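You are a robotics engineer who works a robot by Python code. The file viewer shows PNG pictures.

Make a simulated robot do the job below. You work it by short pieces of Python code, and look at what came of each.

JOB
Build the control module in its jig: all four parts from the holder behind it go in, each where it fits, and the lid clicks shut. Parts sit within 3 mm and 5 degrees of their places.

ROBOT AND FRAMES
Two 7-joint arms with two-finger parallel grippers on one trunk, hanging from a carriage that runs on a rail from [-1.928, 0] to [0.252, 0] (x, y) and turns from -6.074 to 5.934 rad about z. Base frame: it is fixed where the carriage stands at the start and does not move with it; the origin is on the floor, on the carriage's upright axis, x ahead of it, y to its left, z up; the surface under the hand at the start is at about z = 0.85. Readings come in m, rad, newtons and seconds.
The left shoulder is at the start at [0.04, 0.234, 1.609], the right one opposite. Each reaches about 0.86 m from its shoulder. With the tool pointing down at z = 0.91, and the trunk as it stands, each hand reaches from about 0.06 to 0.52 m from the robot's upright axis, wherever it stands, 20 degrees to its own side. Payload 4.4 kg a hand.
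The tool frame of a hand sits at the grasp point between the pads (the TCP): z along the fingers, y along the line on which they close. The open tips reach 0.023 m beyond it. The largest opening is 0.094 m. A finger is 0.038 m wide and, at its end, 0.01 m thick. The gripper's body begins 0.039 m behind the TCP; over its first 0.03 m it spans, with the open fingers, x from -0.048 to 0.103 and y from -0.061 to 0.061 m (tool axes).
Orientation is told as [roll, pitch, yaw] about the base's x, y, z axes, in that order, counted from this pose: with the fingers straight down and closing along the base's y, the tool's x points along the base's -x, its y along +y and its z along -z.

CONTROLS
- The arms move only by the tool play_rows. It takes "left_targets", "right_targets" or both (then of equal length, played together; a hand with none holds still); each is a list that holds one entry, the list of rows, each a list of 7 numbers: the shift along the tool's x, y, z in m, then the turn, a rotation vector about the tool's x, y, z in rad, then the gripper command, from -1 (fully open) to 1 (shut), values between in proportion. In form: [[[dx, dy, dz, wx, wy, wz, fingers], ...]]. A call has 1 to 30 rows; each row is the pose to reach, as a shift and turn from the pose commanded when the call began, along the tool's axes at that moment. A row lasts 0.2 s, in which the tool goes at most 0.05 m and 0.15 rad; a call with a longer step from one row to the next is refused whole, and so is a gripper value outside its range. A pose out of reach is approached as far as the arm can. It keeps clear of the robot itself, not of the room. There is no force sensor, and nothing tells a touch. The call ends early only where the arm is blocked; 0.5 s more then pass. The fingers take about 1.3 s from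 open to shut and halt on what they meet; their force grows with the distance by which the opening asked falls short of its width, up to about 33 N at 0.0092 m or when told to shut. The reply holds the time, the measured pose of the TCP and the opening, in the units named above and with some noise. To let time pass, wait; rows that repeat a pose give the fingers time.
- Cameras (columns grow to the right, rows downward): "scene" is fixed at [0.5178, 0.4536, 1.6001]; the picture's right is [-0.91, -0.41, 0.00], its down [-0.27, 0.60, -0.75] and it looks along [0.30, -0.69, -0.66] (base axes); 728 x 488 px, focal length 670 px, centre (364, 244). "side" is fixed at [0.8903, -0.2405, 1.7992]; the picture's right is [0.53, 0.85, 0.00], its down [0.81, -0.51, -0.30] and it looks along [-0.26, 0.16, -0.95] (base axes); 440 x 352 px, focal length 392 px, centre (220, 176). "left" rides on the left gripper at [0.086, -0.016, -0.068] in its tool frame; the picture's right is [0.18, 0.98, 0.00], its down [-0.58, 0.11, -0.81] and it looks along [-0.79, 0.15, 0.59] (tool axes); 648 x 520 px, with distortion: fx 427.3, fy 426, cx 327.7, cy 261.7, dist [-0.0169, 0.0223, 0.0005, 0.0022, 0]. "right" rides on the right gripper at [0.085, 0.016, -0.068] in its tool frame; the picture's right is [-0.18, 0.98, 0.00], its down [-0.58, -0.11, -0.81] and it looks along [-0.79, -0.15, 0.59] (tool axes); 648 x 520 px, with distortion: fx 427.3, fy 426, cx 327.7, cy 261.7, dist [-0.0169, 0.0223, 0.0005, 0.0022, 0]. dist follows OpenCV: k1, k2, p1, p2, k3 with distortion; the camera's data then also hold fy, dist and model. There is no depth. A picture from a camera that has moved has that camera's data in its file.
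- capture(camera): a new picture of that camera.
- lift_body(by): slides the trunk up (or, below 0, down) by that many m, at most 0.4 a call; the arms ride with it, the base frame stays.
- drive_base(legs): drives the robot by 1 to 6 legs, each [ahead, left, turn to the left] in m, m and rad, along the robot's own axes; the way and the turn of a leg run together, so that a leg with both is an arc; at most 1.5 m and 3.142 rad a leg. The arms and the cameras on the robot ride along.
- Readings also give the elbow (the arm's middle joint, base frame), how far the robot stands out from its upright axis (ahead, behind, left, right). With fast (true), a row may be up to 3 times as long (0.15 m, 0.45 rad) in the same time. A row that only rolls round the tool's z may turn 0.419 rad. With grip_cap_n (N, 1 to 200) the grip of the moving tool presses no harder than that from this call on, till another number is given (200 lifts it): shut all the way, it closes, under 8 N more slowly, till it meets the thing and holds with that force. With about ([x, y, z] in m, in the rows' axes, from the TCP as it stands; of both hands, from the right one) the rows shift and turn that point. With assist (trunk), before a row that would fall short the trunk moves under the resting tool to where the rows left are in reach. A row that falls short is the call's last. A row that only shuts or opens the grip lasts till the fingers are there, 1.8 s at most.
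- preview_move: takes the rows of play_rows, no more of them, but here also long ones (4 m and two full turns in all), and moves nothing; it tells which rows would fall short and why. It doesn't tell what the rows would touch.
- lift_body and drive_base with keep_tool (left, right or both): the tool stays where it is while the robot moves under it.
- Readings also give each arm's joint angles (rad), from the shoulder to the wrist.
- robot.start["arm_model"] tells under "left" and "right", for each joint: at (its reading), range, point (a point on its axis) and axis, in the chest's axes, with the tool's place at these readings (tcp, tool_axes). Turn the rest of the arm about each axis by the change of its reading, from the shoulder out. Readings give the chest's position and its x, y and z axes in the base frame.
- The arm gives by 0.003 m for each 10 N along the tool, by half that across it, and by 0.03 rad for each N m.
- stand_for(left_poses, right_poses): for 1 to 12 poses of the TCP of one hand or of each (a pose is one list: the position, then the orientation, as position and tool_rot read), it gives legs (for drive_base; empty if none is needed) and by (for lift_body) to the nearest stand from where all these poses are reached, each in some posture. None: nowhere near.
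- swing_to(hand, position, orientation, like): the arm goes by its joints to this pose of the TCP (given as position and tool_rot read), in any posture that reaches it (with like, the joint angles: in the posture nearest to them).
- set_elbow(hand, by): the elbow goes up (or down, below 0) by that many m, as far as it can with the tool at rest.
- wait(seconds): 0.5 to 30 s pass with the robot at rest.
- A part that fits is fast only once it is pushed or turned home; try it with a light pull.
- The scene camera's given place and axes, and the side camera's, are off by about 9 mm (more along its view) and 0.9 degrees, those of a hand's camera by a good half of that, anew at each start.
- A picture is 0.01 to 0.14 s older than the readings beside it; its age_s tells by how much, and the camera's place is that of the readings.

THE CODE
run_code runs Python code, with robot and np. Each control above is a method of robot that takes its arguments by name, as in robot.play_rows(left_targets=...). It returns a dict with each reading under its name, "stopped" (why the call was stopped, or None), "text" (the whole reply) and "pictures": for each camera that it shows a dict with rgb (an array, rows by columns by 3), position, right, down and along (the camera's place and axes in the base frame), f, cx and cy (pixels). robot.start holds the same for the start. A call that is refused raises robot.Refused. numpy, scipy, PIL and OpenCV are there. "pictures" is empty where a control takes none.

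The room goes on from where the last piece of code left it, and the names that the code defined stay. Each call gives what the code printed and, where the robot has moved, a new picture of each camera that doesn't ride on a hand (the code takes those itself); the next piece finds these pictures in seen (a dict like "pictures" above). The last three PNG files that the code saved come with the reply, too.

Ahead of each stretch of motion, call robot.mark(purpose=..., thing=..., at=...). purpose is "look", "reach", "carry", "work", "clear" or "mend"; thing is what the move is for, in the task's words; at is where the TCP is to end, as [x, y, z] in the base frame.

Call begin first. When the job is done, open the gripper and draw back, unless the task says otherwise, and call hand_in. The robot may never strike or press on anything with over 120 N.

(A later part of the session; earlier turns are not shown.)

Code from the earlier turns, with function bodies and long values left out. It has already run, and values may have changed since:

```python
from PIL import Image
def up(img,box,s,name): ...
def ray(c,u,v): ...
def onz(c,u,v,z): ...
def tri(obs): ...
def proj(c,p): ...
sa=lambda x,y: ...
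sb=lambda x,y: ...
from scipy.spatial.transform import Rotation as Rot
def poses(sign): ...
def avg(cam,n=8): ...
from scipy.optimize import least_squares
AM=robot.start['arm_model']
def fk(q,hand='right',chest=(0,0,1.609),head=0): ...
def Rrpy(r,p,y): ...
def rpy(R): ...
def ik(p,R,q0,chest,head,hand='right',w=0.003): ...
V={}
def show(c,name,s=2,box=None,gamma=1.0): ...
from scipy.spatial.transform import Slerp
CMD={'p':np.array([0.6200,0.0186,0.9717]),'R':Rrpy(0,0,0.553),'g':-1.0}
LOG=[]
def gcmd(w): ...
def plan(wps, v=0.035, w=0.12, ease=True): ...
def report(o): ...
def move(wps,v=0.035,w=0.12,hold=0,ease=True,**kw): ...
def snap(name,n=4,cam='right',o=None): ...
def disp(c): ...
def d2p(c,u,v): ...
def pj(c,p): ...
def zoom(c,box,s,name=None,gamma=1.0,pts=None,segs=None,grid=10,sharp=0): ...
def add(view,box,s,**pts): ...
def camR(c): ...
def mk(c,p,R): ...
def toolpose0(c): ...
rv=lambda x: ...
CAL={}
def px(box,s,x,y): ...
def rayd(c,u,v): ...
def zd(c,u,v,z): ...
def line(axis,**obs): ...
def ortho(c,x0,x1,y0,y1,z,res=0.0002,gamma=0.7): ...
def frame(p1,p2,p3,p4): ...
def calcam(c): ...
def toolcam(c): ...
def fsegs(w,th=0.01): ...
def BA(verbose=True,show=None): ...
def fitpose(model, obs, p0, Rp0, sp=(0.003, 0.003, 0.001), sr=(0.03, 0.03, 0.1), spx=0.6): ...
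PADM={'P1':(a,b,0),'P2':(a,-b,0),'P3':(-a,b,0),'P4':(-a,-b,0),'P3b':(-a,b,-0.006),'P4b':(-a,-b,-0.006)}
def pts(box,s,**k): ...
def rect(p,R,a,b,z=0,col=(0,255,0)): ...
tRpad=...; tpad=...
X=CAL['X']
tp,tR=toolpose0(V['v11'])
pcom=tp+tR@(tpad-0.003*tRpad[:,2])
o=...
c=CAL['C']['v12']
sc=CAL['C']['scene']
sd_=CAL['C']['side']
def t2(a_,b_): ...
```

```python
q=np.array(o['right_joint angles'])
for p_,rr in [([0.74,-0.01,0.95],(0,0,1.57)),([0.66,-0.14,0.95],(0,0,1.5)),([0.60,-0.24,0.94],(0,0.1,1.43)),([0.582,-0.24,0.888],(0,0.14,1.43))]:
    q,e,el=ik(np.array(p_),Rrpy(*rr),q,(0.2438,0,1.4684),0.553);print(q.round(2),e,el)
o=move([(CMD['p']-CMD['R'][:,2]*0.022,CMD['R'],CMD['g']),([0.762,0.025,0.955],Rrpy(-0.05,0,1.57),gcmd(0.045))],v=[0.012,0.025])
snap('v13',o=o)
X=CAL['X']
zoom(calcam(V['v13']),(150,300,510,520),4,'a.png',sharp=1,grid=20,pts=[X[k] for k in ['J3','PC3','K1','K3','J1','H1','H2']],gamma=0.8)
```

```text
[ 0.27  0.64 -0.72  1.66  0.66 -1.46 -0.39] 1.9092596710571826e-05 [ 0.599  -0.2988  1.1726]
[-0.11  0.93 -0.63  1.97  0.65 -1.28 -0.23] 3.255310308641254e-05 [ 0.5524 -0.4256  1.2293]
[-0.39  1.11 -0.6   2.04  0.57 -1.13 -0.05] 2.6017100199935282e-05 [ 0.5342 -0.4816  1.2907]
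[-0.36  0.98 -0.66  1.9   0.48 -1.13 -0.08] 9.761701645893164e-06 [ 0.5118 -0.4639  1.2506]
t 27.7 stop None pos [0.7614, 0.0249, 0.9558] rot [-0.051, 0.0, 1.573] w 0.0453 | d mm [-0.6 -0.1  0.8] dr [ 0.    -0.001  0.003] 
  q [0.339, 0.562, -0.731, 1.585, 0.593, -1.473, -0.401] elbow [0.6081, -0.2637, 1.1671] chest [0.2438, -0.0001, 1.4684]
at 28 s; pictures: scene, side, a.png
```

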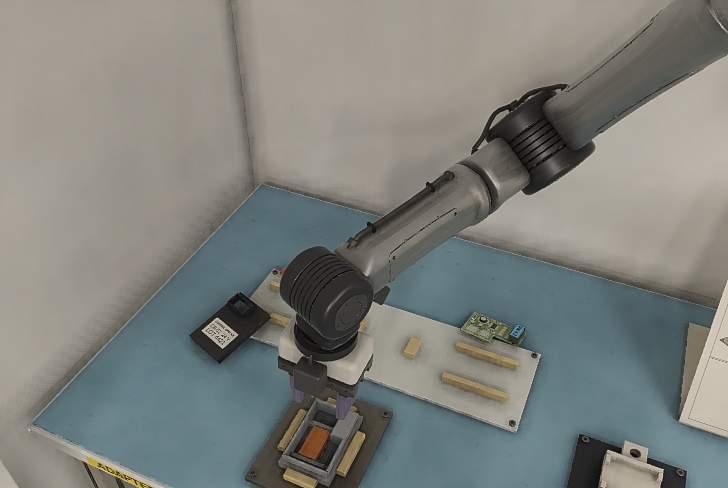

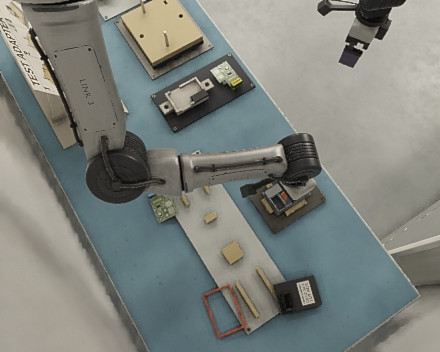

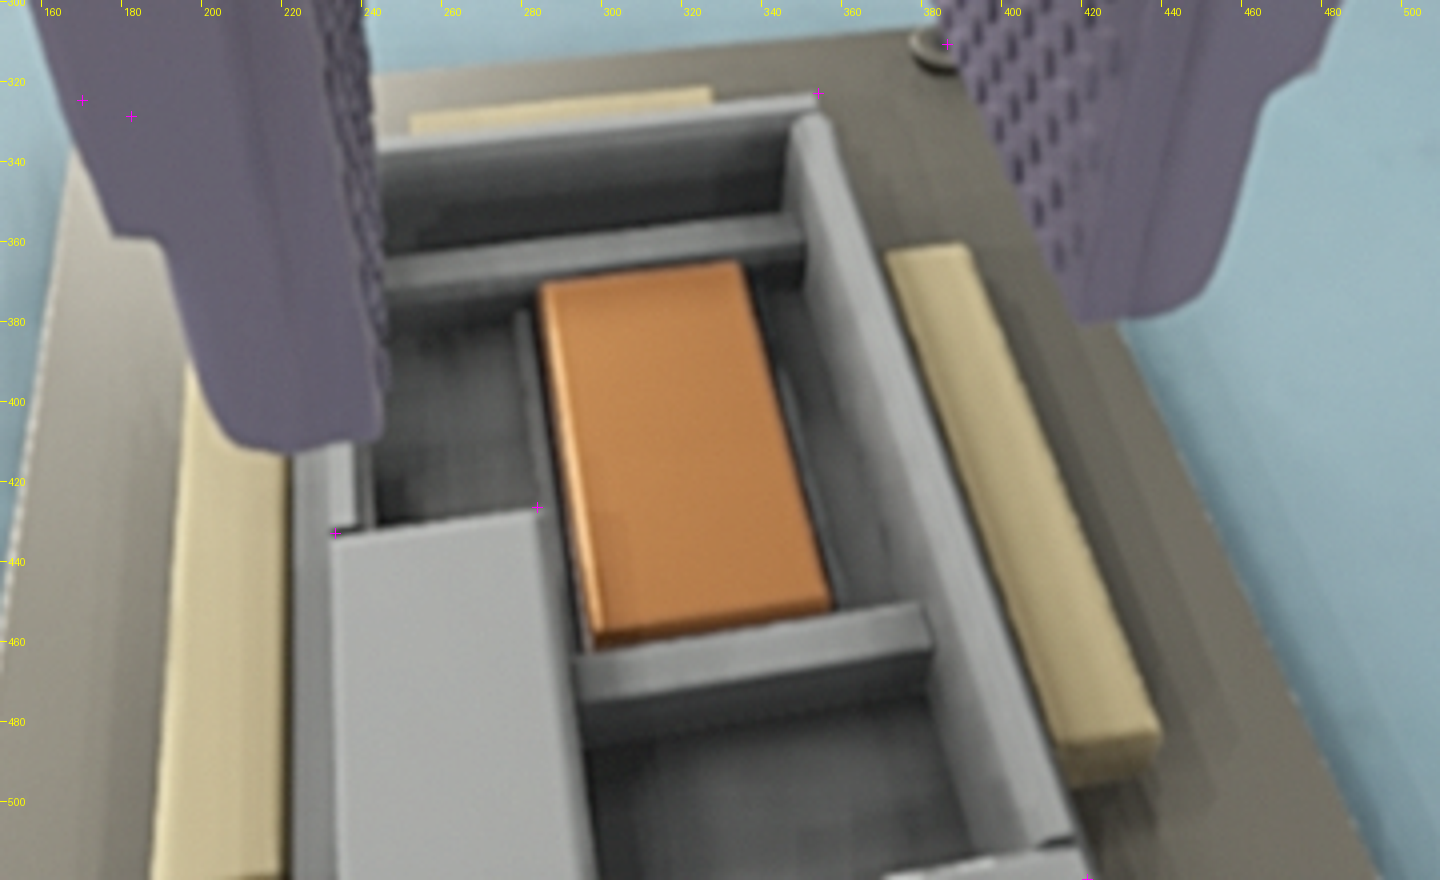

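```python
snap('s13',cam='scene',n=6);V['s13']=mk(V['s13'],sc['position'],camR(sc))
zoom(V['s13'],(275,392,368,488),11,'a.png',gamma=0.7,segs=rect(np.array([0.7686,0.0482,0.867]),Rot.from_euler('z',np.pi/2).as_matrix(),.022,.012))
pp,pRr=fitpose(PADM,[(CAL['C']['v12'],pts((100,250),4,P2=(977,381),P3=(762,908),P4=(1140,862))),(calcam(V['v13']),pts((150,300),4,P1=(540,285),P2=(738,260),P3=(592,641),P4=(831,598)))],np.array([0.7686,0.0478,0.867]),Rot.from_euler('z',np.pi/2).as_matrix(),sp=(0.002,0.002,0.002),sr=(0.1,0.1,0.1))
def jac(q,chest,head):
    p,R,pts_=fk(q,'right',chest,head);J=np.zeros((6,7))
    for i in range(7):
        dq=q.copy();dq[i]+=1e-5;p2,R2,_=fk(dq,'right',chest,head)
        J[:3,i]=(p2-p)/1e-5;J[3:,i]=Rot.from_matrix(R2@R.T).as_rotvec()/1e-5
    return p,R,J
def dik(q,p1,R1,chest,head,n=15):
    q=np.array(q,float);p0,Ra,_=fk(q,'right',chest,head);sl=Slerp([0,1],Rot.from_matrix([Ra,R1]))
    for t in list(np.linspace(0,1,n+1)[1:])+[1]:
        p,R,J=jac(q,chest,head);e=np.r_[p0+(p1-p0)*t-p,Rot.from_matrix(sl(t).as_matrix()@R.T).as_rotvec()]
        q=q+np.linalg.pinv(J)@e
    return q,fk(q,'right',chest,head)[2][3]
CH=(0.2438,0,1.4684)
prev=V['v1']['read']
for p_,R_,o_ in LOG:
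    q,el=dik(prev['right_joint angles'],p_,R_,CH,0.553,6)
    if np.abs(np.array(o_['right_joint angles'])-prev['right_joint angles']).max()>0.08: print(q.round(2),np.round(o_['right_joint angles'],2))
    prev=o_
q=np.array(o['right_joint angles'])
for p_,rr in [([0.66,-0.14,0.95],(0,0,1.5)),([0.60,-0.24,0.94],(0,0.1,1.43)),([0.582,-0.24,0.888],(0,0.14,1.43))]:
    q,el=dik(q,np.array(p_),Rrpy(*rr),CH,0.553);print(q.round(2),el)
```

```text
pose [0.7679 0.0484 0.8678] [-2.28 -0.61 90.62] sd [0.16 0.34 0.48] [0.42 0.69 0.22] res [-0.5 -0.6 -0.4 -0.7  0.   0.3  0.2  0.9  0.4 -0.1  0.6  0.2  0.2  0.3]
[ 0.01  0.41 -0.32  1.85  0.39 -1.71  0.81] [ 0.01  0.4  -0.32  1.84  0.4  -1.7   0.8 ]
[ 0.14  0.34 -0.24  1.44  0.2  -1.61  1.04] [ 0.14  0.34 -0.24  1.44  0.2  -1.61  1.04]
[ 0.15  0.33 -0.25  1.33  0.19 -1.5   1.03] [ 0.15  0.33 -0.24  1.34  0.2  -1.52  1.02]
[ 0.34  0.56 -0.72  1.51  0.68 -1.38 -0.46] [ 0.33  0.56 -0.71  1.51  0.67 -1.38 -0.47]
[ 0.33  0.46 -0.78  1.43  0.41 -1.26 -0.37] [ 0.33  0.46 -0.78  1.43  0.41 -1.25 -0.37]
[ 0.34  0.56 -0.73  1.58  0.6  -1.47 -0.4 ] [ 0.34  0.56 -0.73  1.58  0.59 -1.47 -0.4 ]
[-0.13  0.92 -0.6   1.97  0.65 -1.29 -0.24] [ 0.5479 -0.4252  1.2261]
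[-0.42  1.09 -0.56  2.04  0.57 -1.15 -0.08] [ 0.5268 -0.4824  1.2868]
[-0.39  0.96 -0.62  1.9   0.48 -1.14 -0.11] [ 0.504  -0.4642  1.2472]
at 28 s; pictures: a.png
```

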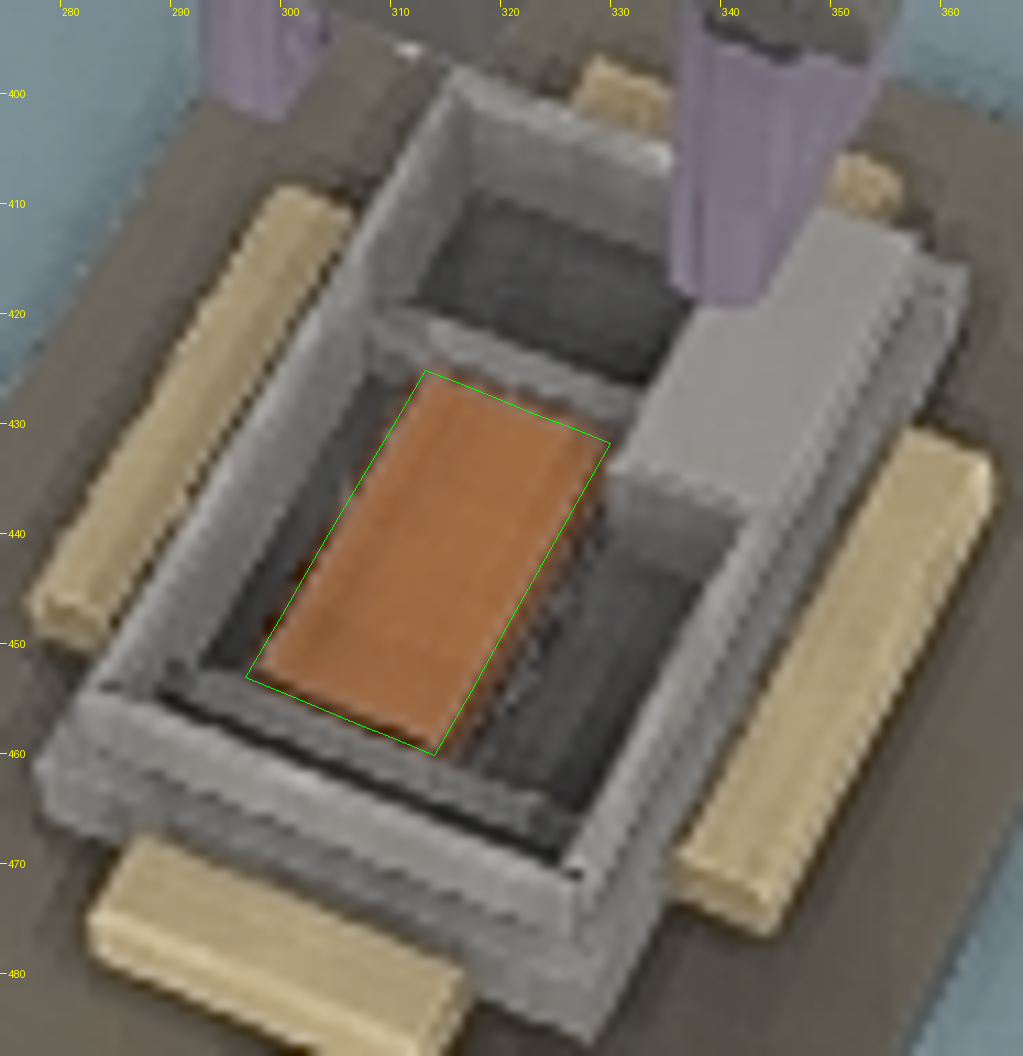

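```python
def swivel(q,dz,chest,head):
    q=np.array(q,float);p0,Ra,pts_=fk(q,'right',chest,head);z0=pts_[3][2]
    for i in range(400):
        p,R,J=jac(q,chest,head);n=np.linalg.svd(J)[2][-1]
        z=fk(q,'right',chest,head)[2][3][2];z2=fk(q+n*1e-3,'right',chest,head)[2][3][2]
        if abs(z-z0-dz)<0.001 or abs(z2-z)<5e-6: break
        q=q+n*0.01*np.sign((z2-z)*(z0+dz-z))+np.linalg.pinv(J)@np.r_[p0-p,Rot.from_matrix(Ra@R.T).as_rotvec()]
    return q
def sim(q,path,chest=CH):
    for p_,rr in path:
        q,el=dik(q,np.array(p_),Rrpy(*rr),chest,0.553,10);print('   ',p_,q.round(2),el)
    return q
q13=np.array(o['right_joint angles'])
A=[([0.66,-0.14,0.95],(0,0,1.5)),([0.60,-0.24,0.94],(0,0.1,1.43)),([0.582,-0.24,0.888],(0,0.14,1.43)),([0.59,-0.23,0.95],(0,0.1,1.5)),([0.68,-0.11,0.95],(0,0,2.3)),([0.77,0.0,0.91],(0,0,3.13)),([0.913,-0.24,0.92],(0,0,2.97))]
B=[([0.66,-0.14,0.95],(0,0,0.7)),([0.58,-0.235,0.94],(0.1,0,-0.14)),([0.582,-0.24,0.888],(0.14,0,-0.14)),([0.59,-0.23,0.95],(0.1,0,-0.1)),([0.68,-0.11,0.95],(0,0,0.7)),([0.77,0.0,0.91],(0,0,1.57)),([0.913,-0.24,0.92],(0,0,-0.17))]
for dz in (0,-0.025,-0.04):
    q=swivel(q13,dz,CH,0.553);print(dz,q.round(2),fk(q,'right',CH,0.553)[2][3])
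    print(' A');sim(q,A);print(' B');sim(q,B)
```

```text
0 [ 0.34  0.56 -0.73  1.58  0.59 -1.47 -0.4 ] [ 0.608  -0.2644  1.1668]
 A
    [0.66, -0.14, 0.95] [-0.13  0.92 -0.6   1.97  0.65 -1.29 -0.24] [ 0.5478 -0.4252  1.226 ]
    [0.6, -0.24, 0.94] [-0.42  1.09 -0.55  2.04  0.57 -1.15 -0.08] [ 0.5266 -0.4824  1.2867]
    [0.582, -0.24, 0.888] [-0.39  0.96 -0.62  1.9   0.48 -1.14 -0.11] [ 0.5039 -0.4642  1.2472]
    [0.59, -0.23, 0.95] [-0.42  1.09 -0.58  2.09  0.54 -1.18 -0.1 ] [ 0.5278 -0.4822  1.287 ]
    [0.68, -0.11, 0.95] [ 0.08  0.93 -0.8   1.91  0.7  -1.28 -0.97] [ 0.587  -0.4008  1.2293]
    [0.77, 0.0, 0.91] [ 0.48  0.66 -1.03  1.43  0.8  -1.24 -1.91] [ 0.6454 -0.2742  1.1995]
    [0.913, -0.24, 0.92] [ 0.47  0.92 -0.88  1.    1.19 -1.04 -2.45] [ 0.6597 -0.3504  1.257 ]
 B
    [0.66, -0.14, 0.95] [-0.26  0.75 -0.35  1.97  0.57 -1.41  0.38] [ 0.4945 -0.4114  1.1887]
    [0.58, -0.235, 0.94] [-0.75  0.59  0.06  2.07  0.55 -1.2   0.91] [ 0.3527 -0.4563  1.22  ]
    [0.582, -0.24, 0.888] [-0.69  0.56  0.01  1.88  0.58 -1.05  0.82] [ 0.3542 -0.4417  1.2043]
    [0.59, -0.23, 0.95] [-0.72  0.62  0.06  2.08  0.58 -1.23  0.89] [ 0.3656 -0.4589  1.2208]
    [0.68, -0.11, 0.95] [-0.14  0.71 -0.41  1.91  0.57 -1.46  0.38] [ 0.5145 -0.3848  1.1756]
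    [0.77, 0.0, 0.91] [ 0.33  0.57 -0.75  1.43  0.66 -1.35 -0.49] [ 0.6072 -0.2672  1.1671]
    [0.913, -0.24, 0.92] [ 0.27  0.68 -0.18  1.    0.73 -1.3   0.49] [ 0.6152 -0.3174  1.1927]
-0.025 [ 0.25  0.45 -0.54  1.58  0.47 -1.55 -0.53] [ 0.5738 -0.248   1.1421]
 A
    [0.66, -0.14, 0.95] [-0.26  0.74 -0.34  1.97  0.57 -1.42 -0.43] [ 0.4926 -0.4106  1.1875]
    [0.6, -0.24, 0.94] [-0.59  0.86 -0.22  2.04  0.52 -1.29 -0.33] [ 0.4508 -0.476   1.2443]
    [0.582, -0.24, 0.888] [-0.54  0.77 -0.31  1.9   0.42 -1.25 -0.35] [ 0.4349 -0.4548  1.216 ]
    [0.59, -0.23, 0.95] [-0.59  0.87 -0.25  2.09  0.49 -1.32 -0.35] [ 0.4527 -0.4774  1.2466]
    [0.68, -0.11, 0.95] [-0.05  0.83 -0.59  1.91  0.64 -1.37 -1.09] [ 0.5509 -0.3967  1.2018]
    [0.77, 0.0, 0.91] [ 0.4   0.62 -0.88  1.43  0.72 -1.3  -1.98] [ 0.6248 -0.2719  1.1813]
    [0.913, -0.24, 0.92] [ 0.4   0.87 -0.7   1.    1.09 -1.1  -2.49] [ 0.6485 -0.3473  1.2417]
 B
    [0.66, -0.14, 0.95] [-0.32  0.51 -0.11  1.97  0.44 -1.55  0.13] [ 0.4316 -0.3713  1.1474]
    [0.58, -0.235, 0.94] [-0.68  0.26  0.29  2.07  0.47 -1.39  0.56] [ 0.2831 -0.3747  1.1704]
    [0.582, -0.24, 0.888] [-0.64  0.25  0.27  1.88  0.5  -1.24  0.48] [ 0.2898 -0.3651  1.1618]
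    [0.59, -0.23, 0.95] [-0.66  0.29  0.28  2.08  0.48 -1.43  0.55] [ 0.295  -0.3786  1.1685]
    [0.68, -0.11, 0.95] [-0.22  0.49 -0.17  1.91  0.43 -1.58  0.15] [ 0.4558 -0.3467  1.1369]
    [0.77, 0.0, 0.91] [ 0.25  0.47 -0.55  1.43  0.53 -1.43 -0.61] [ 0.5752 -0.2527  1.1438]
    [0.913, -0.24, 0.92] [ 0.27  0.55  0.08  1.    0.51 -1.38  0.37] [ 0.6015 -0.2868  1.1696]
-0.04 [ 0.2   0.37 -0.41  1.58  0.37 -1.6  -0.63] [ 0.5493 -0.2313  1.1272]
 A
    [0.66, -0.14, 0.95] [-0.31  0.6  -0.19  1.97  0.49 -1.5  -0.58] [ 0.4532 -0.3885  1.1612]
    [0.6, -0.24, 0.94] [-0.63  0.67 -0.05  2.04  0.46 -1.39 -0.53] [ 0.3976 -0.4535  1.2124]
    [0.582, -0.24, 0.888] [-0.59  0.61 -0.14  1.9   0.36 -1.32 -0.53] [ 0.3867 -0.4337  1.1929]
    [0.59, -0.23, 0.95] [-0.64  0.69 -0.08  2.09  0.44 -1.42 -0.54] [ 0.3983 -0.4565  1.2156]
    [0.68, -0.11, 0.95] [-0.12  0.74 -0.45  1.91  0.59 -1.44 -1.19] [ 0.5228 -0.3883  1.1814]
    [0.77, 0.0, 0.91] [ 0.34  0.58 -0.77  1.43  0.67 -1.34 -2.03] [ 0.6101 -0.2682  1.1693]
    [0.913, -0.24, 0.92] [ 0.36  0.84 -0.58  1.    1.02 -1.15 -2.52] [ 0.6409 -0.3436  1.2309]
 B
    [0.66, -0.14, 0.95] [-0.33  0.35  0.03  1.97  0.34 -1.62 -0.04] [ 0.396  -0.3325  1.1257]
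    [0.58, -0.235, 0.94] [-0.61  0.08  0.42  2.07  0.39 -1.48  0.36] [ 0.2602 -0.3141  1.1474]
    [0.582, -0.24, 0.888] [-0.58  0.08  0.42  1.88  0.43 -1.33  0.29] [ 0.2688 -0.3086  1.1416]
    [0.59, -0.23, 0.95] [-0.59  0.1   0.41  2.08  0.4  -1.53  0.35] [ 0.2712 -0.3183  1.1446]
    [0.68, -0.11, 0.95] [-0.23  0.34 -0.03  1.91  0.32 -1.65 -0.01] [ 0.4212 -0.3098  1.1169]
    [0.77, 0.0, 0.91] [ 0.2   0.39 -0.41  1.43  0.43 -1.48 -0.7 ] [ 0.5525 -0.2373  1.1296]
    [0.913, -0.24, 0.92] [ 0.28  0.46  0.25  1.    0.36 -1.42  0.28] [ 0.5958 -0.2625  1.1583]
at 28 s; pictures: none, as the robot has not moved
```

```python
CH2=(0.2438,0,1.5284)
for dz in (-0.05,-0.06,-0.07):
    q=swivel(q13,dz,CH,0.553);print(dz,q.round(2),fk(q,'right',CH,0.553)[2][3])
    print(' A');sim(q,A[:-1],CH2)
    if dz==-0.05: print(' B');sim(q,B[:-1],CH2)
up(V['s13']['rgb'],(600,200,728,488),3,'a.png')
```

```text
-0.05 [ 0.17  0.3  -0.31  1.58  0.29 -1.62 -0.72] [ 0.5308 -0.2156  1.1177]
 A
    [0.66, -0.14, 0.95] [-0.3   0.45 -0.14  1.77  0.39 -1.4  -0.73] [ 0.4255 -0.3519  1.1959]
    [0.6, -0.24, 0.94] [-0.56  0.51 -0.04  1.84  0.37 -1.31 -0.68] [ 0.3711 -0.4122  1.2356]
    [0.582, -0.24, 0.888] [-0.52  0.45 -0.1   1.68  0.28 -1.22 -0.68] [ 0.366  -0.3897  1.2196]
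    [0.59, -0.23, 0.95] [-0.58  0.52 -0.06  1.9   0.35 -1.33 -0.7 ] [ 0.3688 -0.4165  1.2394]
    [0.68, -0.11, 0.95] [-0.14  0.61 -0.41  1.72  0.5  -1.34 -1.31] [ 0.4965 -0.3608  1.214 ]
    [0.77, 0.0, 0.91] [ 0.33  0.47 -0.74  1.2   0.61 -1.21 -2.14] [ 0.5928 -0.2373  1.2107]
 B
    [0.66, -0.14, 0.95] [-0.31  0.22  0.08  1.77  0.24 -1.48 -0.18] [ 0.3767 -0.2923  1.1711]
    [0.58, -0.235, 0.94] [-0.53 -0.02  0.47  1.87  0.32 -1.36  0.21] [ 0.2641 -0.272   1.1912]
    [0.582, -0.24, 0.888] [-0.48  0.    0.48  1.66  0.38 -1.21  0.14] [ 0.2814 -0.27    1.1841]
    [0.59, -0.23, 0.95] [-0.52  0.    0.46  1.89  0.33 -1.4   0.2 ] [ 0.2722 -0.2758  1.189 ]
    [0.68, -0.11, 0.95] [-0.22  0.21  0.04  1.72  0.21 -1.5  -0.16] [ 0.4002 -0.2709  1.1642]
    [0.77, 0.0, 0.91] [ 0.2   0.27 -0.32  1.2   0.33 -1.33 -0.82] [ 0.5361 -0.2022  1.1786]
-0.06 [ 0.14  0.19 -0.18  1.58  0.17 -1.65 -0.84] [ 0.5051 -0.1888  1.1075]
 A
    [0.66, -0.14, 0.95] [-0.31  0.31  0.    1.77  0.3  -1.46 -0.89] [ 0.3932 -0.3168  1.1791]
    [0.6, -0.24, 0.94] [-0.56  0.35  0.11  1.84  0.29 -1.37 -0.87] [ 0.3344 -0.3736  1.2143]
    [0.582, -0.24, 0.888] [-0.52  0.3   0.06  1.68  0.2  -1.26 -0.86] [ 0.3322 -0.3548  1.2037]
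    [0.59, -0.23, 0.95] [-0.58  0.36  0.08  1.9   0.27 -1.39 -0.89] [ 0.3296 -0.3784  1.2183]
    [0.68, -0.11, 0.95] [-0.18  0.5  -0.27  1.72  0.43 -1.4  -1.44] [ 0.4649 -0.3416  1.196 ]
    [0.77, 0.0, 0.91] [ 0.28  0.42 -0.61  1.2   0.53 -1.25 -2.21] [ 0.576  -0.2301  1.1999]
-0.07 [ 0.13  0.03 -0.    1.58  0.   -1.67 -1.02] [ 0.4744 -0.1465  1.1013]
 A
    [0.66, -0.14, 0.95] [-0.29  0.12  0.18  1.77  0.16 -1.51 -1.1 ] [ 0.3607 -0.261   1.164 ]
    [0.6, -0.24, 0.94] [-0.51  0.14  0.29  1.84  0.18 -1.43 -1.1 ] [ 0.3009 -0.3127  1.192 ]
    [0.582, -0.24, 0.888] [-0.49  0.11  0.25  1.68  0.1  -1.29 -1.09] [ 0.3005 -0.2993  1.1871]
    [0.59, -0.23, 0.95] [-0.54  0.14  0.26  1.9   0.16 -1.44 -1.13] [ 0.2927 -0.317   1.1963]
    [0.68, -0.11, 0.95] [-0.22  0.33 -0.08  1.72  0.31 -1.47 -1.62] [ 0.4248 -0.3046  1.1752]
    [0.77, 0.0, 0.91] [ 0.23  0.34 -0.44  1.2   0.41 -1.3  -2.31] [ 0.5521 -0.2154  1.1863]
at 28 s; pictures: a.png
```

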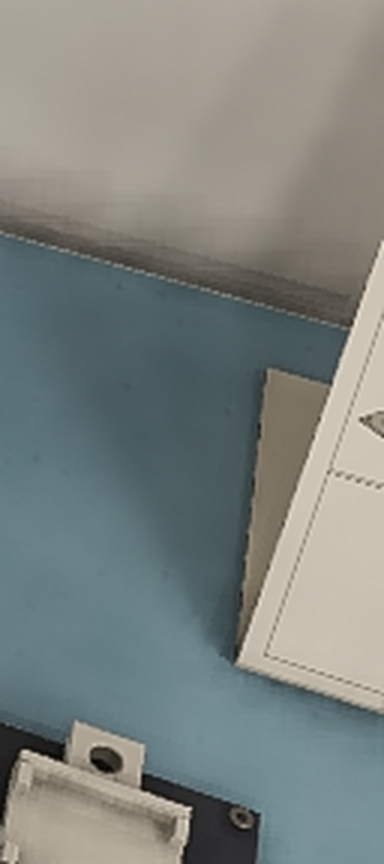

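```python
snap('d13',cam='side',n=4);V['d13']=mk(V['d13'],sd_['position'],camR(sd_))
def onx(c,u,v,x):
    o_,d=rayd(c,u,v);return o_+d*(x-o_[0])/d[0]
e1=onx(sc,679,420,0.349);e2=onx(sc,727,281,0.349);print(e1,e2)
P_=[e1+(e2-e1)*t for t in (0,0.5,1,1.2,1.4,1.6)];print(np.array(P_))
I1=zoom(V['d13'],(0,0,150,170),5,pts=P_,grid=20);I2=zoom(sd_,(0,0,150,170),5,pts=P_,grid=20)
Image.fromarray(np.hstack([I1,I2])).save('a.png')
```

```text
[ 0.349  -0.1899  0.848 ] [ 0.349  -0.2872  1.0178]
[[ 0.349  -0.1899  0.848 ]
 [ 0.349  -0.2385  0.9329]
 [ 0.349  -0.2872  1.0178]
 [ 0.349  -0.3067  1.0517]
 [ 0.349  -0.3262  1.0857]
 [ 0.349  -0.3457  1.1196]]
at 28 s; pictures: a.png
```

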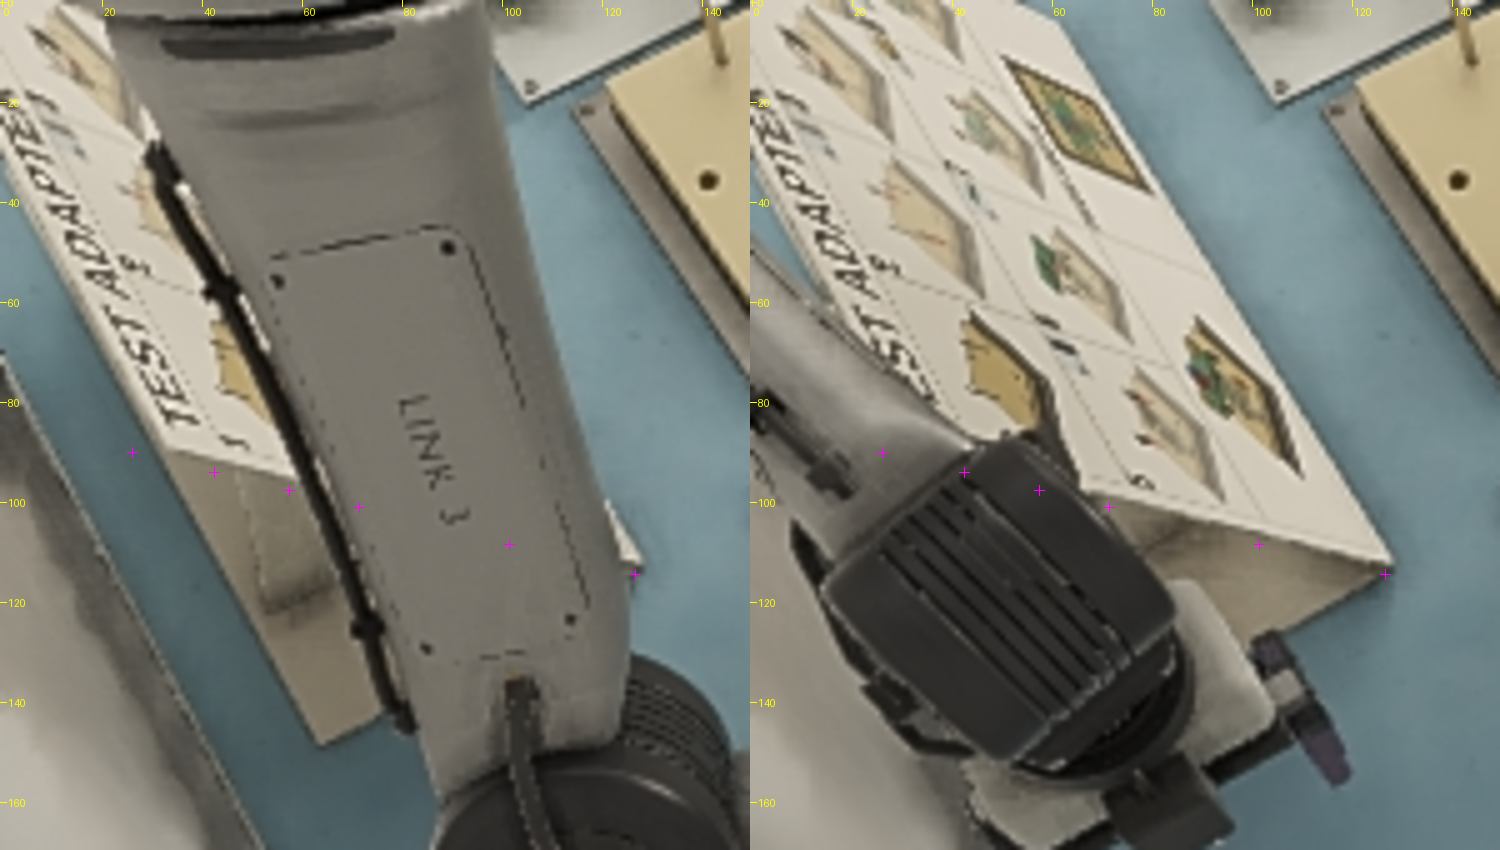

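```python
def ik_el(p,R,q0,chest,head,ely):
    rg=np.array(AM['right']['range'])
    def f(q):
        pp,RR,pts_=fk(q,'right',chest,head)
        return np.r_[pp-p,0.3*Rot.from_matrix(RR@R.T).as_rotvec(),0.1*(pts_[3][1]-ely),1e-4*(q-q0)]
    return least_squares(f,q0,bounds=(rg[:,0],rg[:,1])).x
pv=np.array([0.603,-0.275,0.945]);rr=(0,0.0,1.43)
qv=ik_el(pv,Rrpy(*rr),np.array([-0.45,-0.1,0.5,1.9,-0.1,-1.45,-1.4]),CH,0.553,-0.19);print(qv.round(3))
for t in np.linspace(0,1,7):
    p_,R_,pts_=fk(q13+(qv-q13)*t,'right',CH,0.553);print(p_,rpy(R_),pts_[3])
q=sim(qv,A[2:-1])
CH3=(0.2438,0,1.3784)
q=sim(q,[([0.77,0,0.96],(0,0,3.1))])
q=sim(q,[([0.85,-0.14,0.95],(0,0,3.05)),([0.913,-0.24,0.88],(-0.09,0,2.97)),([0.9,-0.22,0.95],(0,0,2.8)),([0.762,0.04,0.9],(0,0,1.57)),([0.975,-0.08,0.95],(0,0,1.24)),([0.975,-0.075,0.88],(0,-0.17,1.24))],CH3)
```

```text
[-0.338 -0.193  0.803  2.028  0.114 -1.655 -1.682]
[0.7612 0.0247 0.9552] [-0.0523 -0.0007  1.5696] [ 0.608  -0.2644  1.1668]
[0.7591 0.0474 0.9793] [-0.0715 -0.1407  1.6419] [ 0.5662 -0.2471  1.1379]
[0.7622 0.0348 0.9935] [-0.1077 -0.231   1.6636] [ 0.5179 -0.2329  1.1154]
[ 0.7601 -0.011   0.9925] [-0.1344 -0.262   1.64  ] [ 0.4643 -0.2213  1.1005]
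[ 0.7397 -0.0845  0.9775] [-0.1316 -0.2309  1.5807] [ 0.4068 -0.211   1.0941]
[ 0.6894 -0.1767  0.957 ] [-0.0886 -0.1406  1.5032] [ 0.3471 -0.201   1.0972]
[ 0.603 -0.275  0.945] [-0.    0.    1.43] [ 0.2872 -0.19    1.1104]
    [0.582, -0.24, 0.888] [-0.34 -0.28  0.69  1.9  -0.13 -1.45 -1.6 ] [ 0.2708 -0.1585  1.1164]
    [0.59, -0.23, 0.95] [-0.35 -0.28  0.67  2.09 -0.09 -1.64 -1.67] [ 0.2684 -0.1612  1.1172]
    [0.68, -0.11, 0.95] [-0.18 -0.07  0.32  1.91 -0.01 -1.72 -2.08] [ 0.3617 -0.1831  1.0947]
    [0.77, 0.0, 0.91] [ 0.14  0.1  -0.01  1.43  0.1  -1.57 -2.58] [ 0.4908 -0.1674  1.1037]
    [0.77, 0, 0.96] [ 0.14  0.1   0.    1.59  0.1  -1.72 -2.55] [ 0.4902 -0.1684  1.1035]
    [0.85, -0.14, 0.95] [ 0.18  0.33  0.23  1.64  0.29 -1.89 -2.7 ] [ 0.5476 -0.2402  1.038 ]
    [0.913, -0.24, 0.88] [ 0.24  0.45  0.36  1.19  0.4  -1.57 -2.89] [ 0.5845 -0.269   1.0632]
    [0.9, -0.22, 0.95] [ 0.24  0.42  0.36  1.45  0.3  -1.83 -2.64] [ 0.58   -0.2612  1.0585]
    [0.762, 0.04, 0.9] [ 0.23 -0.28  0.33  1.63 -0.34 -1.75 -1.36] [ 0.4462 -0.0395  1.0322]
    [0.975, -0.08, 0.95] [ 0.69  0.1   0.57  1.03 -0.28 -1.67 -1.23] [ 0.6482 -0.0913  1.1091]
    [0.975, -0.075, 0.88] [ 0.66  0.12  0.66  0.85 -0.15 -1.42 -1.28] [ 0.6452 -0.1036  1.1028]
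at 28 s; pictures: none, as the robot has not moved
```

```python
pv=np.array([0.600,-0.262,0.94]);rr=(0,0.04,1.43)
qv=ik_el(pv,Rrpy(*rr),qv,CH,0.553,-0.195)
robot.mark(purpose='reach',thing='circuit board',at=[0.582,-0.24,0.886])
o=robot.swing_to(hand='right',position=pv.tolist(),orientation=list(rr),like=qv.tolist())
CMD.update(p=pv,R=Rrpy(*rr));report(o)
snap('b1',o=o);show(V['b1'],'a.png')
```

```text
t 30.7 stop None pos [0.5994, -0.2622, 0.9391] rot [0.002, 0.039, 1.433] w 0.0453 | d mm [-0.6 -0.2 -0.9] dr [0.0013 0.0018 0.0029] 
  q [-0.4, -0.152, 0.684, 2.028, 0.099, -1.627, -1.559] elbow [0.2765, -0.2106, 1.1164] chest [0.2439, 0.0, 1.468]
at 31 s; pictures: scene, side, a.png
```

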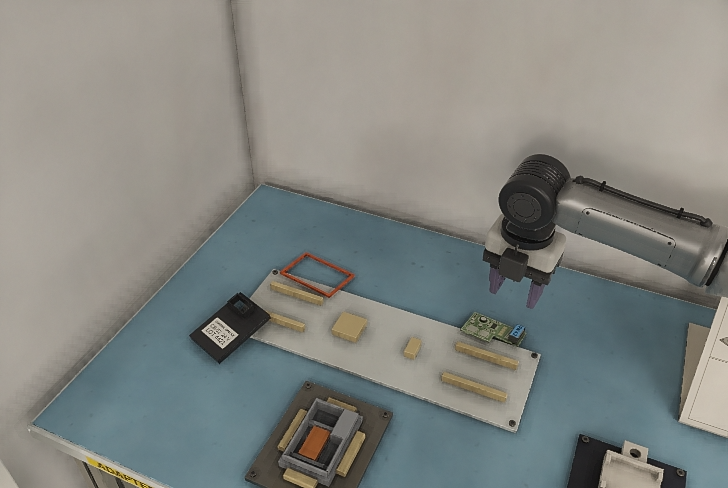

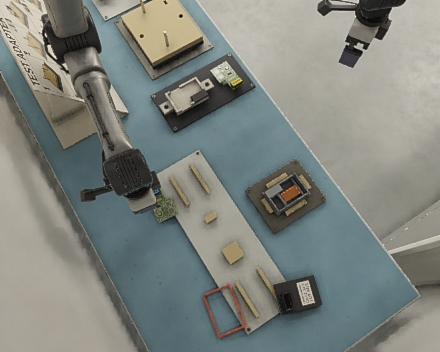

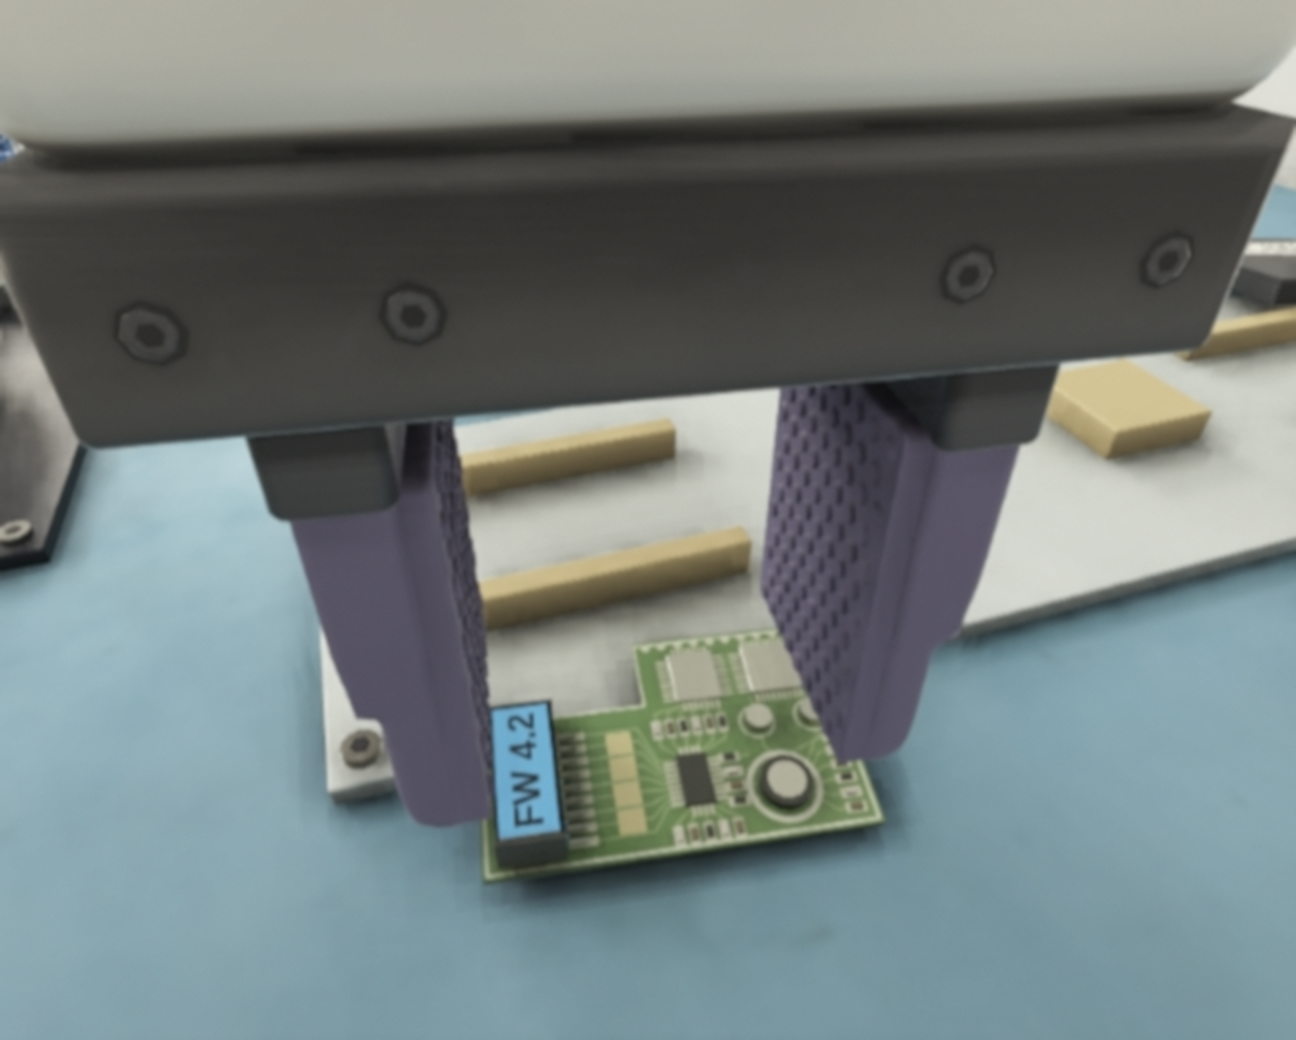

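```python
X=CAL['X']
zoom(calcam(V['b1']),(160,300,460,460),5,'a.png',sharp=1,grid=20,pts=[X[k] for k in ['B1','B2','B3','S2']],gamma=0.8)
S2_=avg('scene',10);V['s14']=mk(S2_,sc['position'],camR(sc))
zoom(V['s14'],(455,303,545,365),14,'b.png',gamma=0.8)
zoom(CAL['C']['start'],(150,430,260,520),10,'c.png',sharp=1,gamma=0.8)
```

```text
at 31 s; pictures: a.png, b.png, c.png
```

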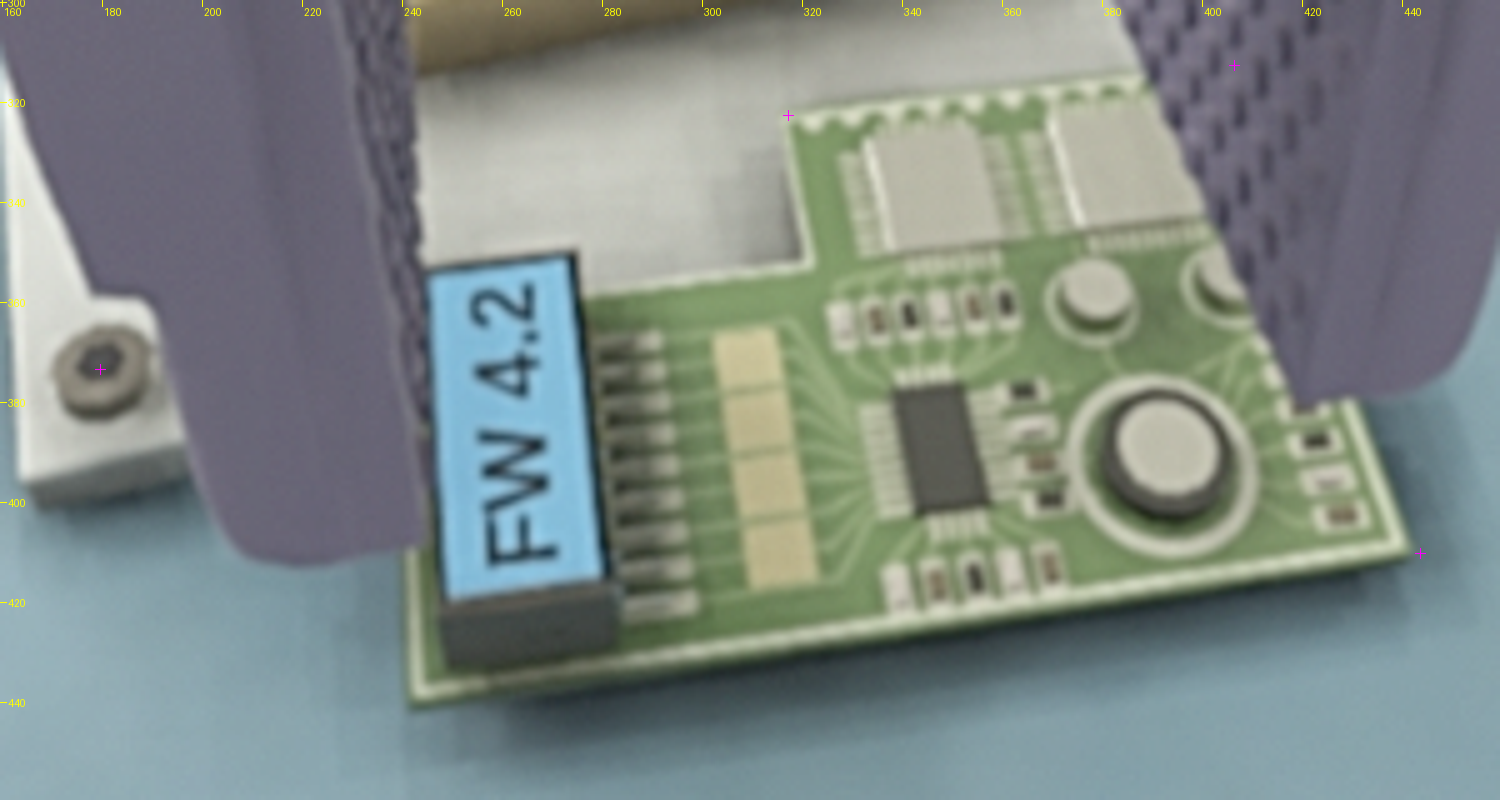

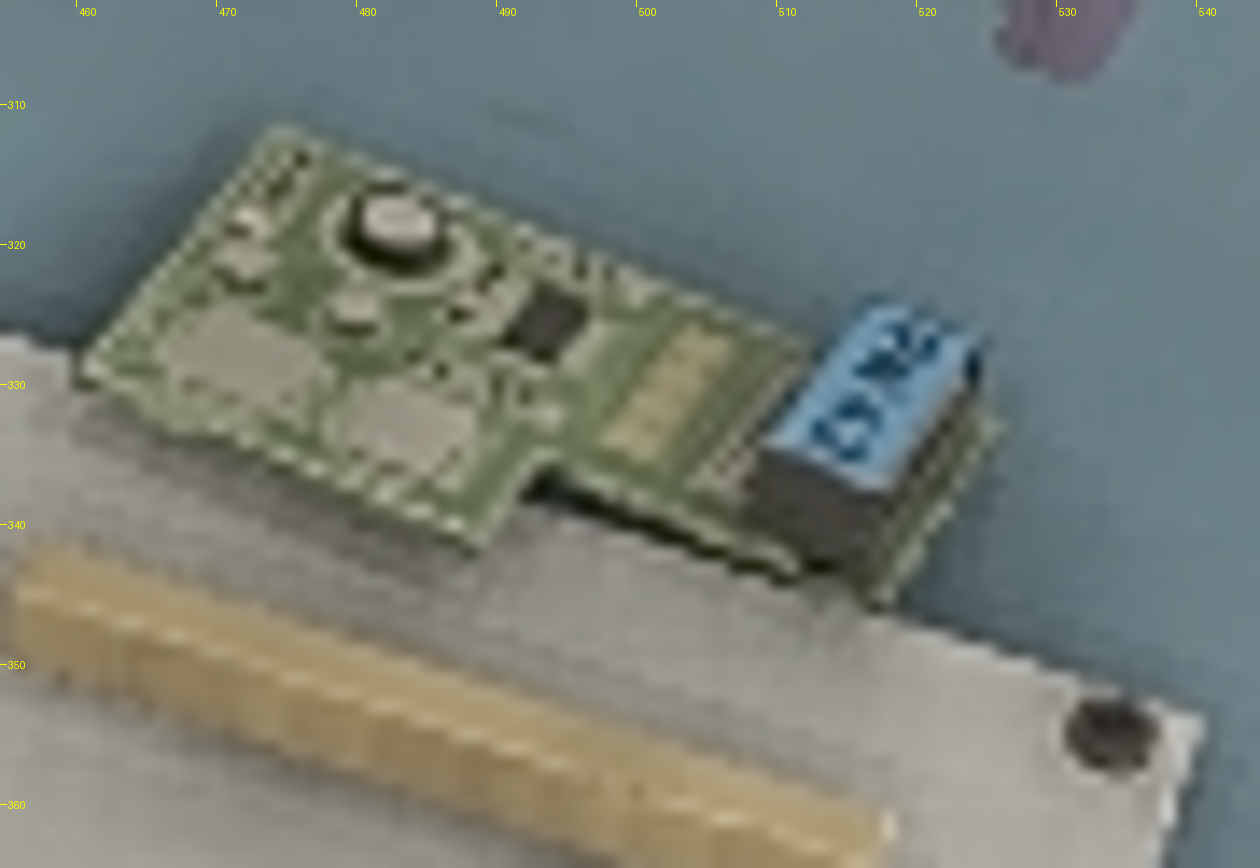

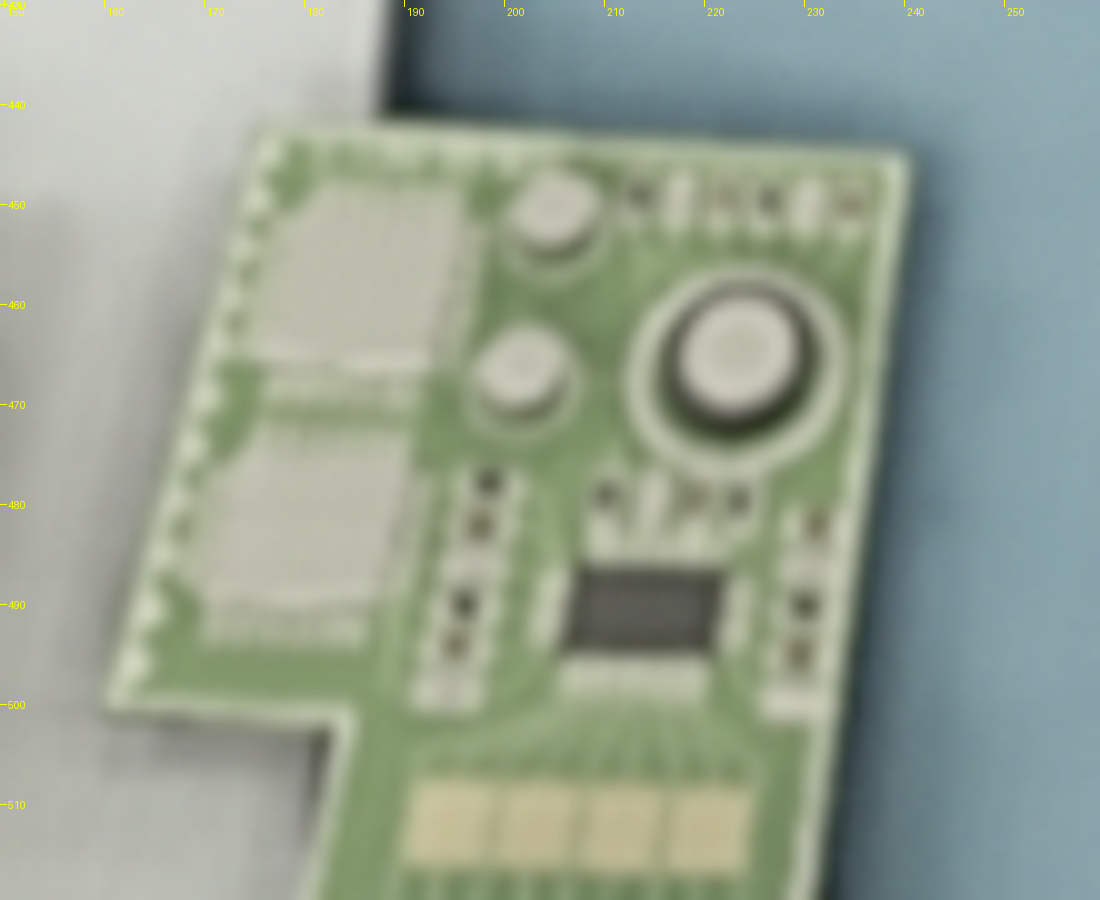

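```python
add('b1',(160,300),5,S2=(100,361),B1=(1412,549),B3=(784,111),B4=(802,259),B5=(410,703),Bca=(1168,448),Bcb=(1098,292),Bcc=(942,449),Bga=(713,333),Bgb=(818,582),Bgc=(775,326),Bgd=(750,590),L1=(427,272),L2=(569,256),L3=(604,577),L4=(445,601))
add('start',(150,430),10,B1=(915,148),B2=(255,120),B3=(100,713),B4=(335,732),Bca=(739,349),Bcb=(524,364),Bcc=(643,611),Bgc=(408,778),Bgb=(755,783),Bga=(400,868),Bgd=(748,876))
add('scene',(455,303),14,S2=(1112,730),B1=(277,120),B2=(76,372),B3=(480,550),B5=(1003,422),Bca=(400,218),Bcc=(545,322),L3=(880,298),L4=(978,335),L1=(878,492),L2=(766,446))
BA(['b1','start'],show='BLSG')
X=CAL['X']
Q=np.array([X[k] for k in ['B1','B2','B3','B4','B5','Bga','Bgb','Bgc','Bgd']]);n=np.linalg.svd(Q-Q.mean(0))[2][2];n*=np.sign(n[2])
u=X['B1']-X['B5'];u-=n*(n@u);u/=np.linalg.norm(u);bR=np.stack([u,np.cross(n,u),n],1);b0=X['B5']-n*(n@(X['B5']-Q.mean(0)))
print(np.degrees(Rot.from_matrix(bR).as_euler('xyz')))
for k in X:
    if k[0] in 'BL': print(k,(bR.T@(X[k]-b0)*1000).round(1))
```

```text
cost 49.42568849824582 409 mount [ 0.0013 -0.0006 -0.0039 -0.0076  0.0095  0.0003 -0.0008  0.0009  0.    ] sd [0.0003 0.0003 0.0006 0.0017 0.0018 0.0017 0.0002 0.0002 0.0005]
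start [ 0.      0.0003  0.0001  0.0011 -0.0006  0.0012] {'S1': [-0.0, 0.2], 'G1': [-0.4, -0.1], 'G2': [-0.4, -0.7], 'G3': [0.2, -0.5], 'G4': [-0.0, 0.4], 'B1': [-0.6, 0.3], 'B2': [0.2, -0.0], 'B3': [-0.1, -0.4], 'B4': [-0.2, -0.3], 'Bca': [0.0, 0.1], 'Bcb': [0.2, 0.4], 'Bcc': [0.2, -0.1], 'Bgc': [0.3, 0.4], 'Bgb': [0.4, 0.5], 'Bga': [-0.2, -0.3], 'Bgd': [-0.2, -0.2]}
b1 [ 0.0001 -0.0001  0.0002 -0.0002 -0.0003  0.0003] {'S2': [-0.0, 0.0], 'B1': [0.3, 0.1], 'B3': [-0.4, 0.2], 'B4': [-0.1, 0.2], 'B5': [-0.0, 0.0], 'Bca': [0.1, -0.1], 'Bcb': [0.2, -0.2], 'Bcc': [-0.0, -0.1], 'Bga': [-0.1, 0.2], 'Bgb': [0.2, -0.3], 'Bgc': [0.2, -0.2], 'Bgd': [-0.1, 0.1], 'L1': [-0.0, 0.0], 'L2': [0.0, -0.0], 'L3': [-0.1, 0.0], 'L4': [0.0, -0.0]}
F [[-1.2, 0.5], [-0.2, 0.3], [0.1, 0.3], [0.0, -0.1], [0.3, 0.1], [0.0, -0.5], [0.7, -1.2]]
B1 [ 0.6533 -0.2629  0.8546] [0.6 0.6 1.1]
B2 [ 0.6609 -0.2119  0.862 ] [0.7 0.7 1.2]
B3 [ 0.6158 -0.2052  0.8622] [0.5 0.7 1. ]
B4 [ 0.6126 -0.2213  0.8598] [0.6 0.8 1.2]
B5 [ 0.5706 -0.2507  0.8557] [0.5 0.7 1.3]
Bca [ 0.6363 -0.2499  0.8589] [0.6 0.6 1.1]
Bcb [ 0.6368 -0.2339  0.8608] [0.7 0.8 1.4]
Bcc [ 0.6183 -0.2428  0.8573] [0.5 0.6 1.1]
Bga [ 0.6025 -0.2265  0.8593] [0.5 0.7 1.2]
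Bgb [ 0.6044 -0.2511  0.8567] [0.6 0.7 1.4]
Bgc [ 0.6084 -0.2268  0.8587] [0.6 0.8 1.3]
Bgd [ 0.5987 -0.2503  0.8568] [0.5 0.7 1.3]
G1 [ 0.9531 -0.2787  0.8544] [1.3 1.1 1.5]
G2 [ 0.8556 -0.2624  0.8538] [0.7 0.9 0.9]
G3 [ 0.8679 -0.1947  0.8599] [1.  0.8 1.3]
G4 [ 0.9664 -0.2137  0.8595] [1.2 1.  1.5]
L1 [ 0.5789 -0.2215  0.8712] [0.5 0.8 1.1]
L2 [ 0.5909 -0.2233  0.8708] [0.5 0.8 1.1]
L3 [ 0.5866 -0.2518  0.8672] [0.5 0.8 1.2]
L4 [ 0.5747 -0.2503  0.8677] [0.5 0.8 1.2]
S1 [ 0.9742 -0.2117  0.8576] [1.2 0.8 1.2]
S2 [ 0.55   -0.2118  0.8585] [0.5 0.8 1.1]
S3 [ 0.5498 -0.0875  0.8576] [0.9 1.4 2.2]
[ 7.293   0.6086 -8.4319]
B1 [83.6 -0.  -0.4]
B2 [83.6 52.1  0.4]
B3 [38.  52.1  0.1]
B4 [37.1 35.5 -0.3]
B5 [ 0.  -0.  -0.2]
Bca [64.8 10.8  2.3]
Bcb [62.9 26.8  2.1]
Bcc [46.  14.9 -0. ]
Bga [27.9 28.9  0. ]
Bgb [33.4  4.6  0.5]
Bgc [33.8 29.3 -0.6]
Bgd [27.7  4.6  0.5]
L1 [ 3.8 31.8 11.3]
L2 [15.9 31.8 11.1]
L3 [15.9  2.7 11.1]
L4 [ 3.9  2.5 11.6]
at 31 s; pictures: none, as the robot has not moved
```

```python
Rg=np.stack([-bR[:,1],-bR[:,0],-bR[:,2]],1);pg=b0+bR@np.array([0.0099,0.0172,0.0112-0.0048+0.0231]);print(pg,rpy(Rg))
sim(np.array(o['right_joint angles']),[(pg,rpy(Rg))])
o=move([(pg-Rg[:,2]*0.016,Rg,gcmd(0.023))],v=0.015,w=0.05)
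snap('b2',o=o)
zoom(calcam(V['b2']),(220,280,600,500),4,'a.png',sharp=1,grid=20,pts=[X[k] for k in X if k[0] in 'BL'],gamma=0.8)
```

```text
[ 0.5827 -0.239   0.8873] [ 0.0107 -0.1273  1.4223]
    [ 0.5827 -0.239   0.8873] [-0.4  -0.2   0.71  1.88  0.25 -1.47 -1.62] [ 0.2678 -0.1984  1.1176]
t 32.2 stop None pos [0.5822, -0.242, 0.904] rot [0.015, -0.126, 1.425] w 0.0231 | d mm [-0.4 -0.9  0.9] dr [-0.0006  0.0044  0.0033] 
  q [-0.41, -0.197, 0.714, 1.932, 0.251, -1.517, -1.614] elbow [0.2661, -0.1981, 1.1205] chest [0.2439, -0.0001, 1.4684]
at 32 s; pictures: scene, side, a.png
```

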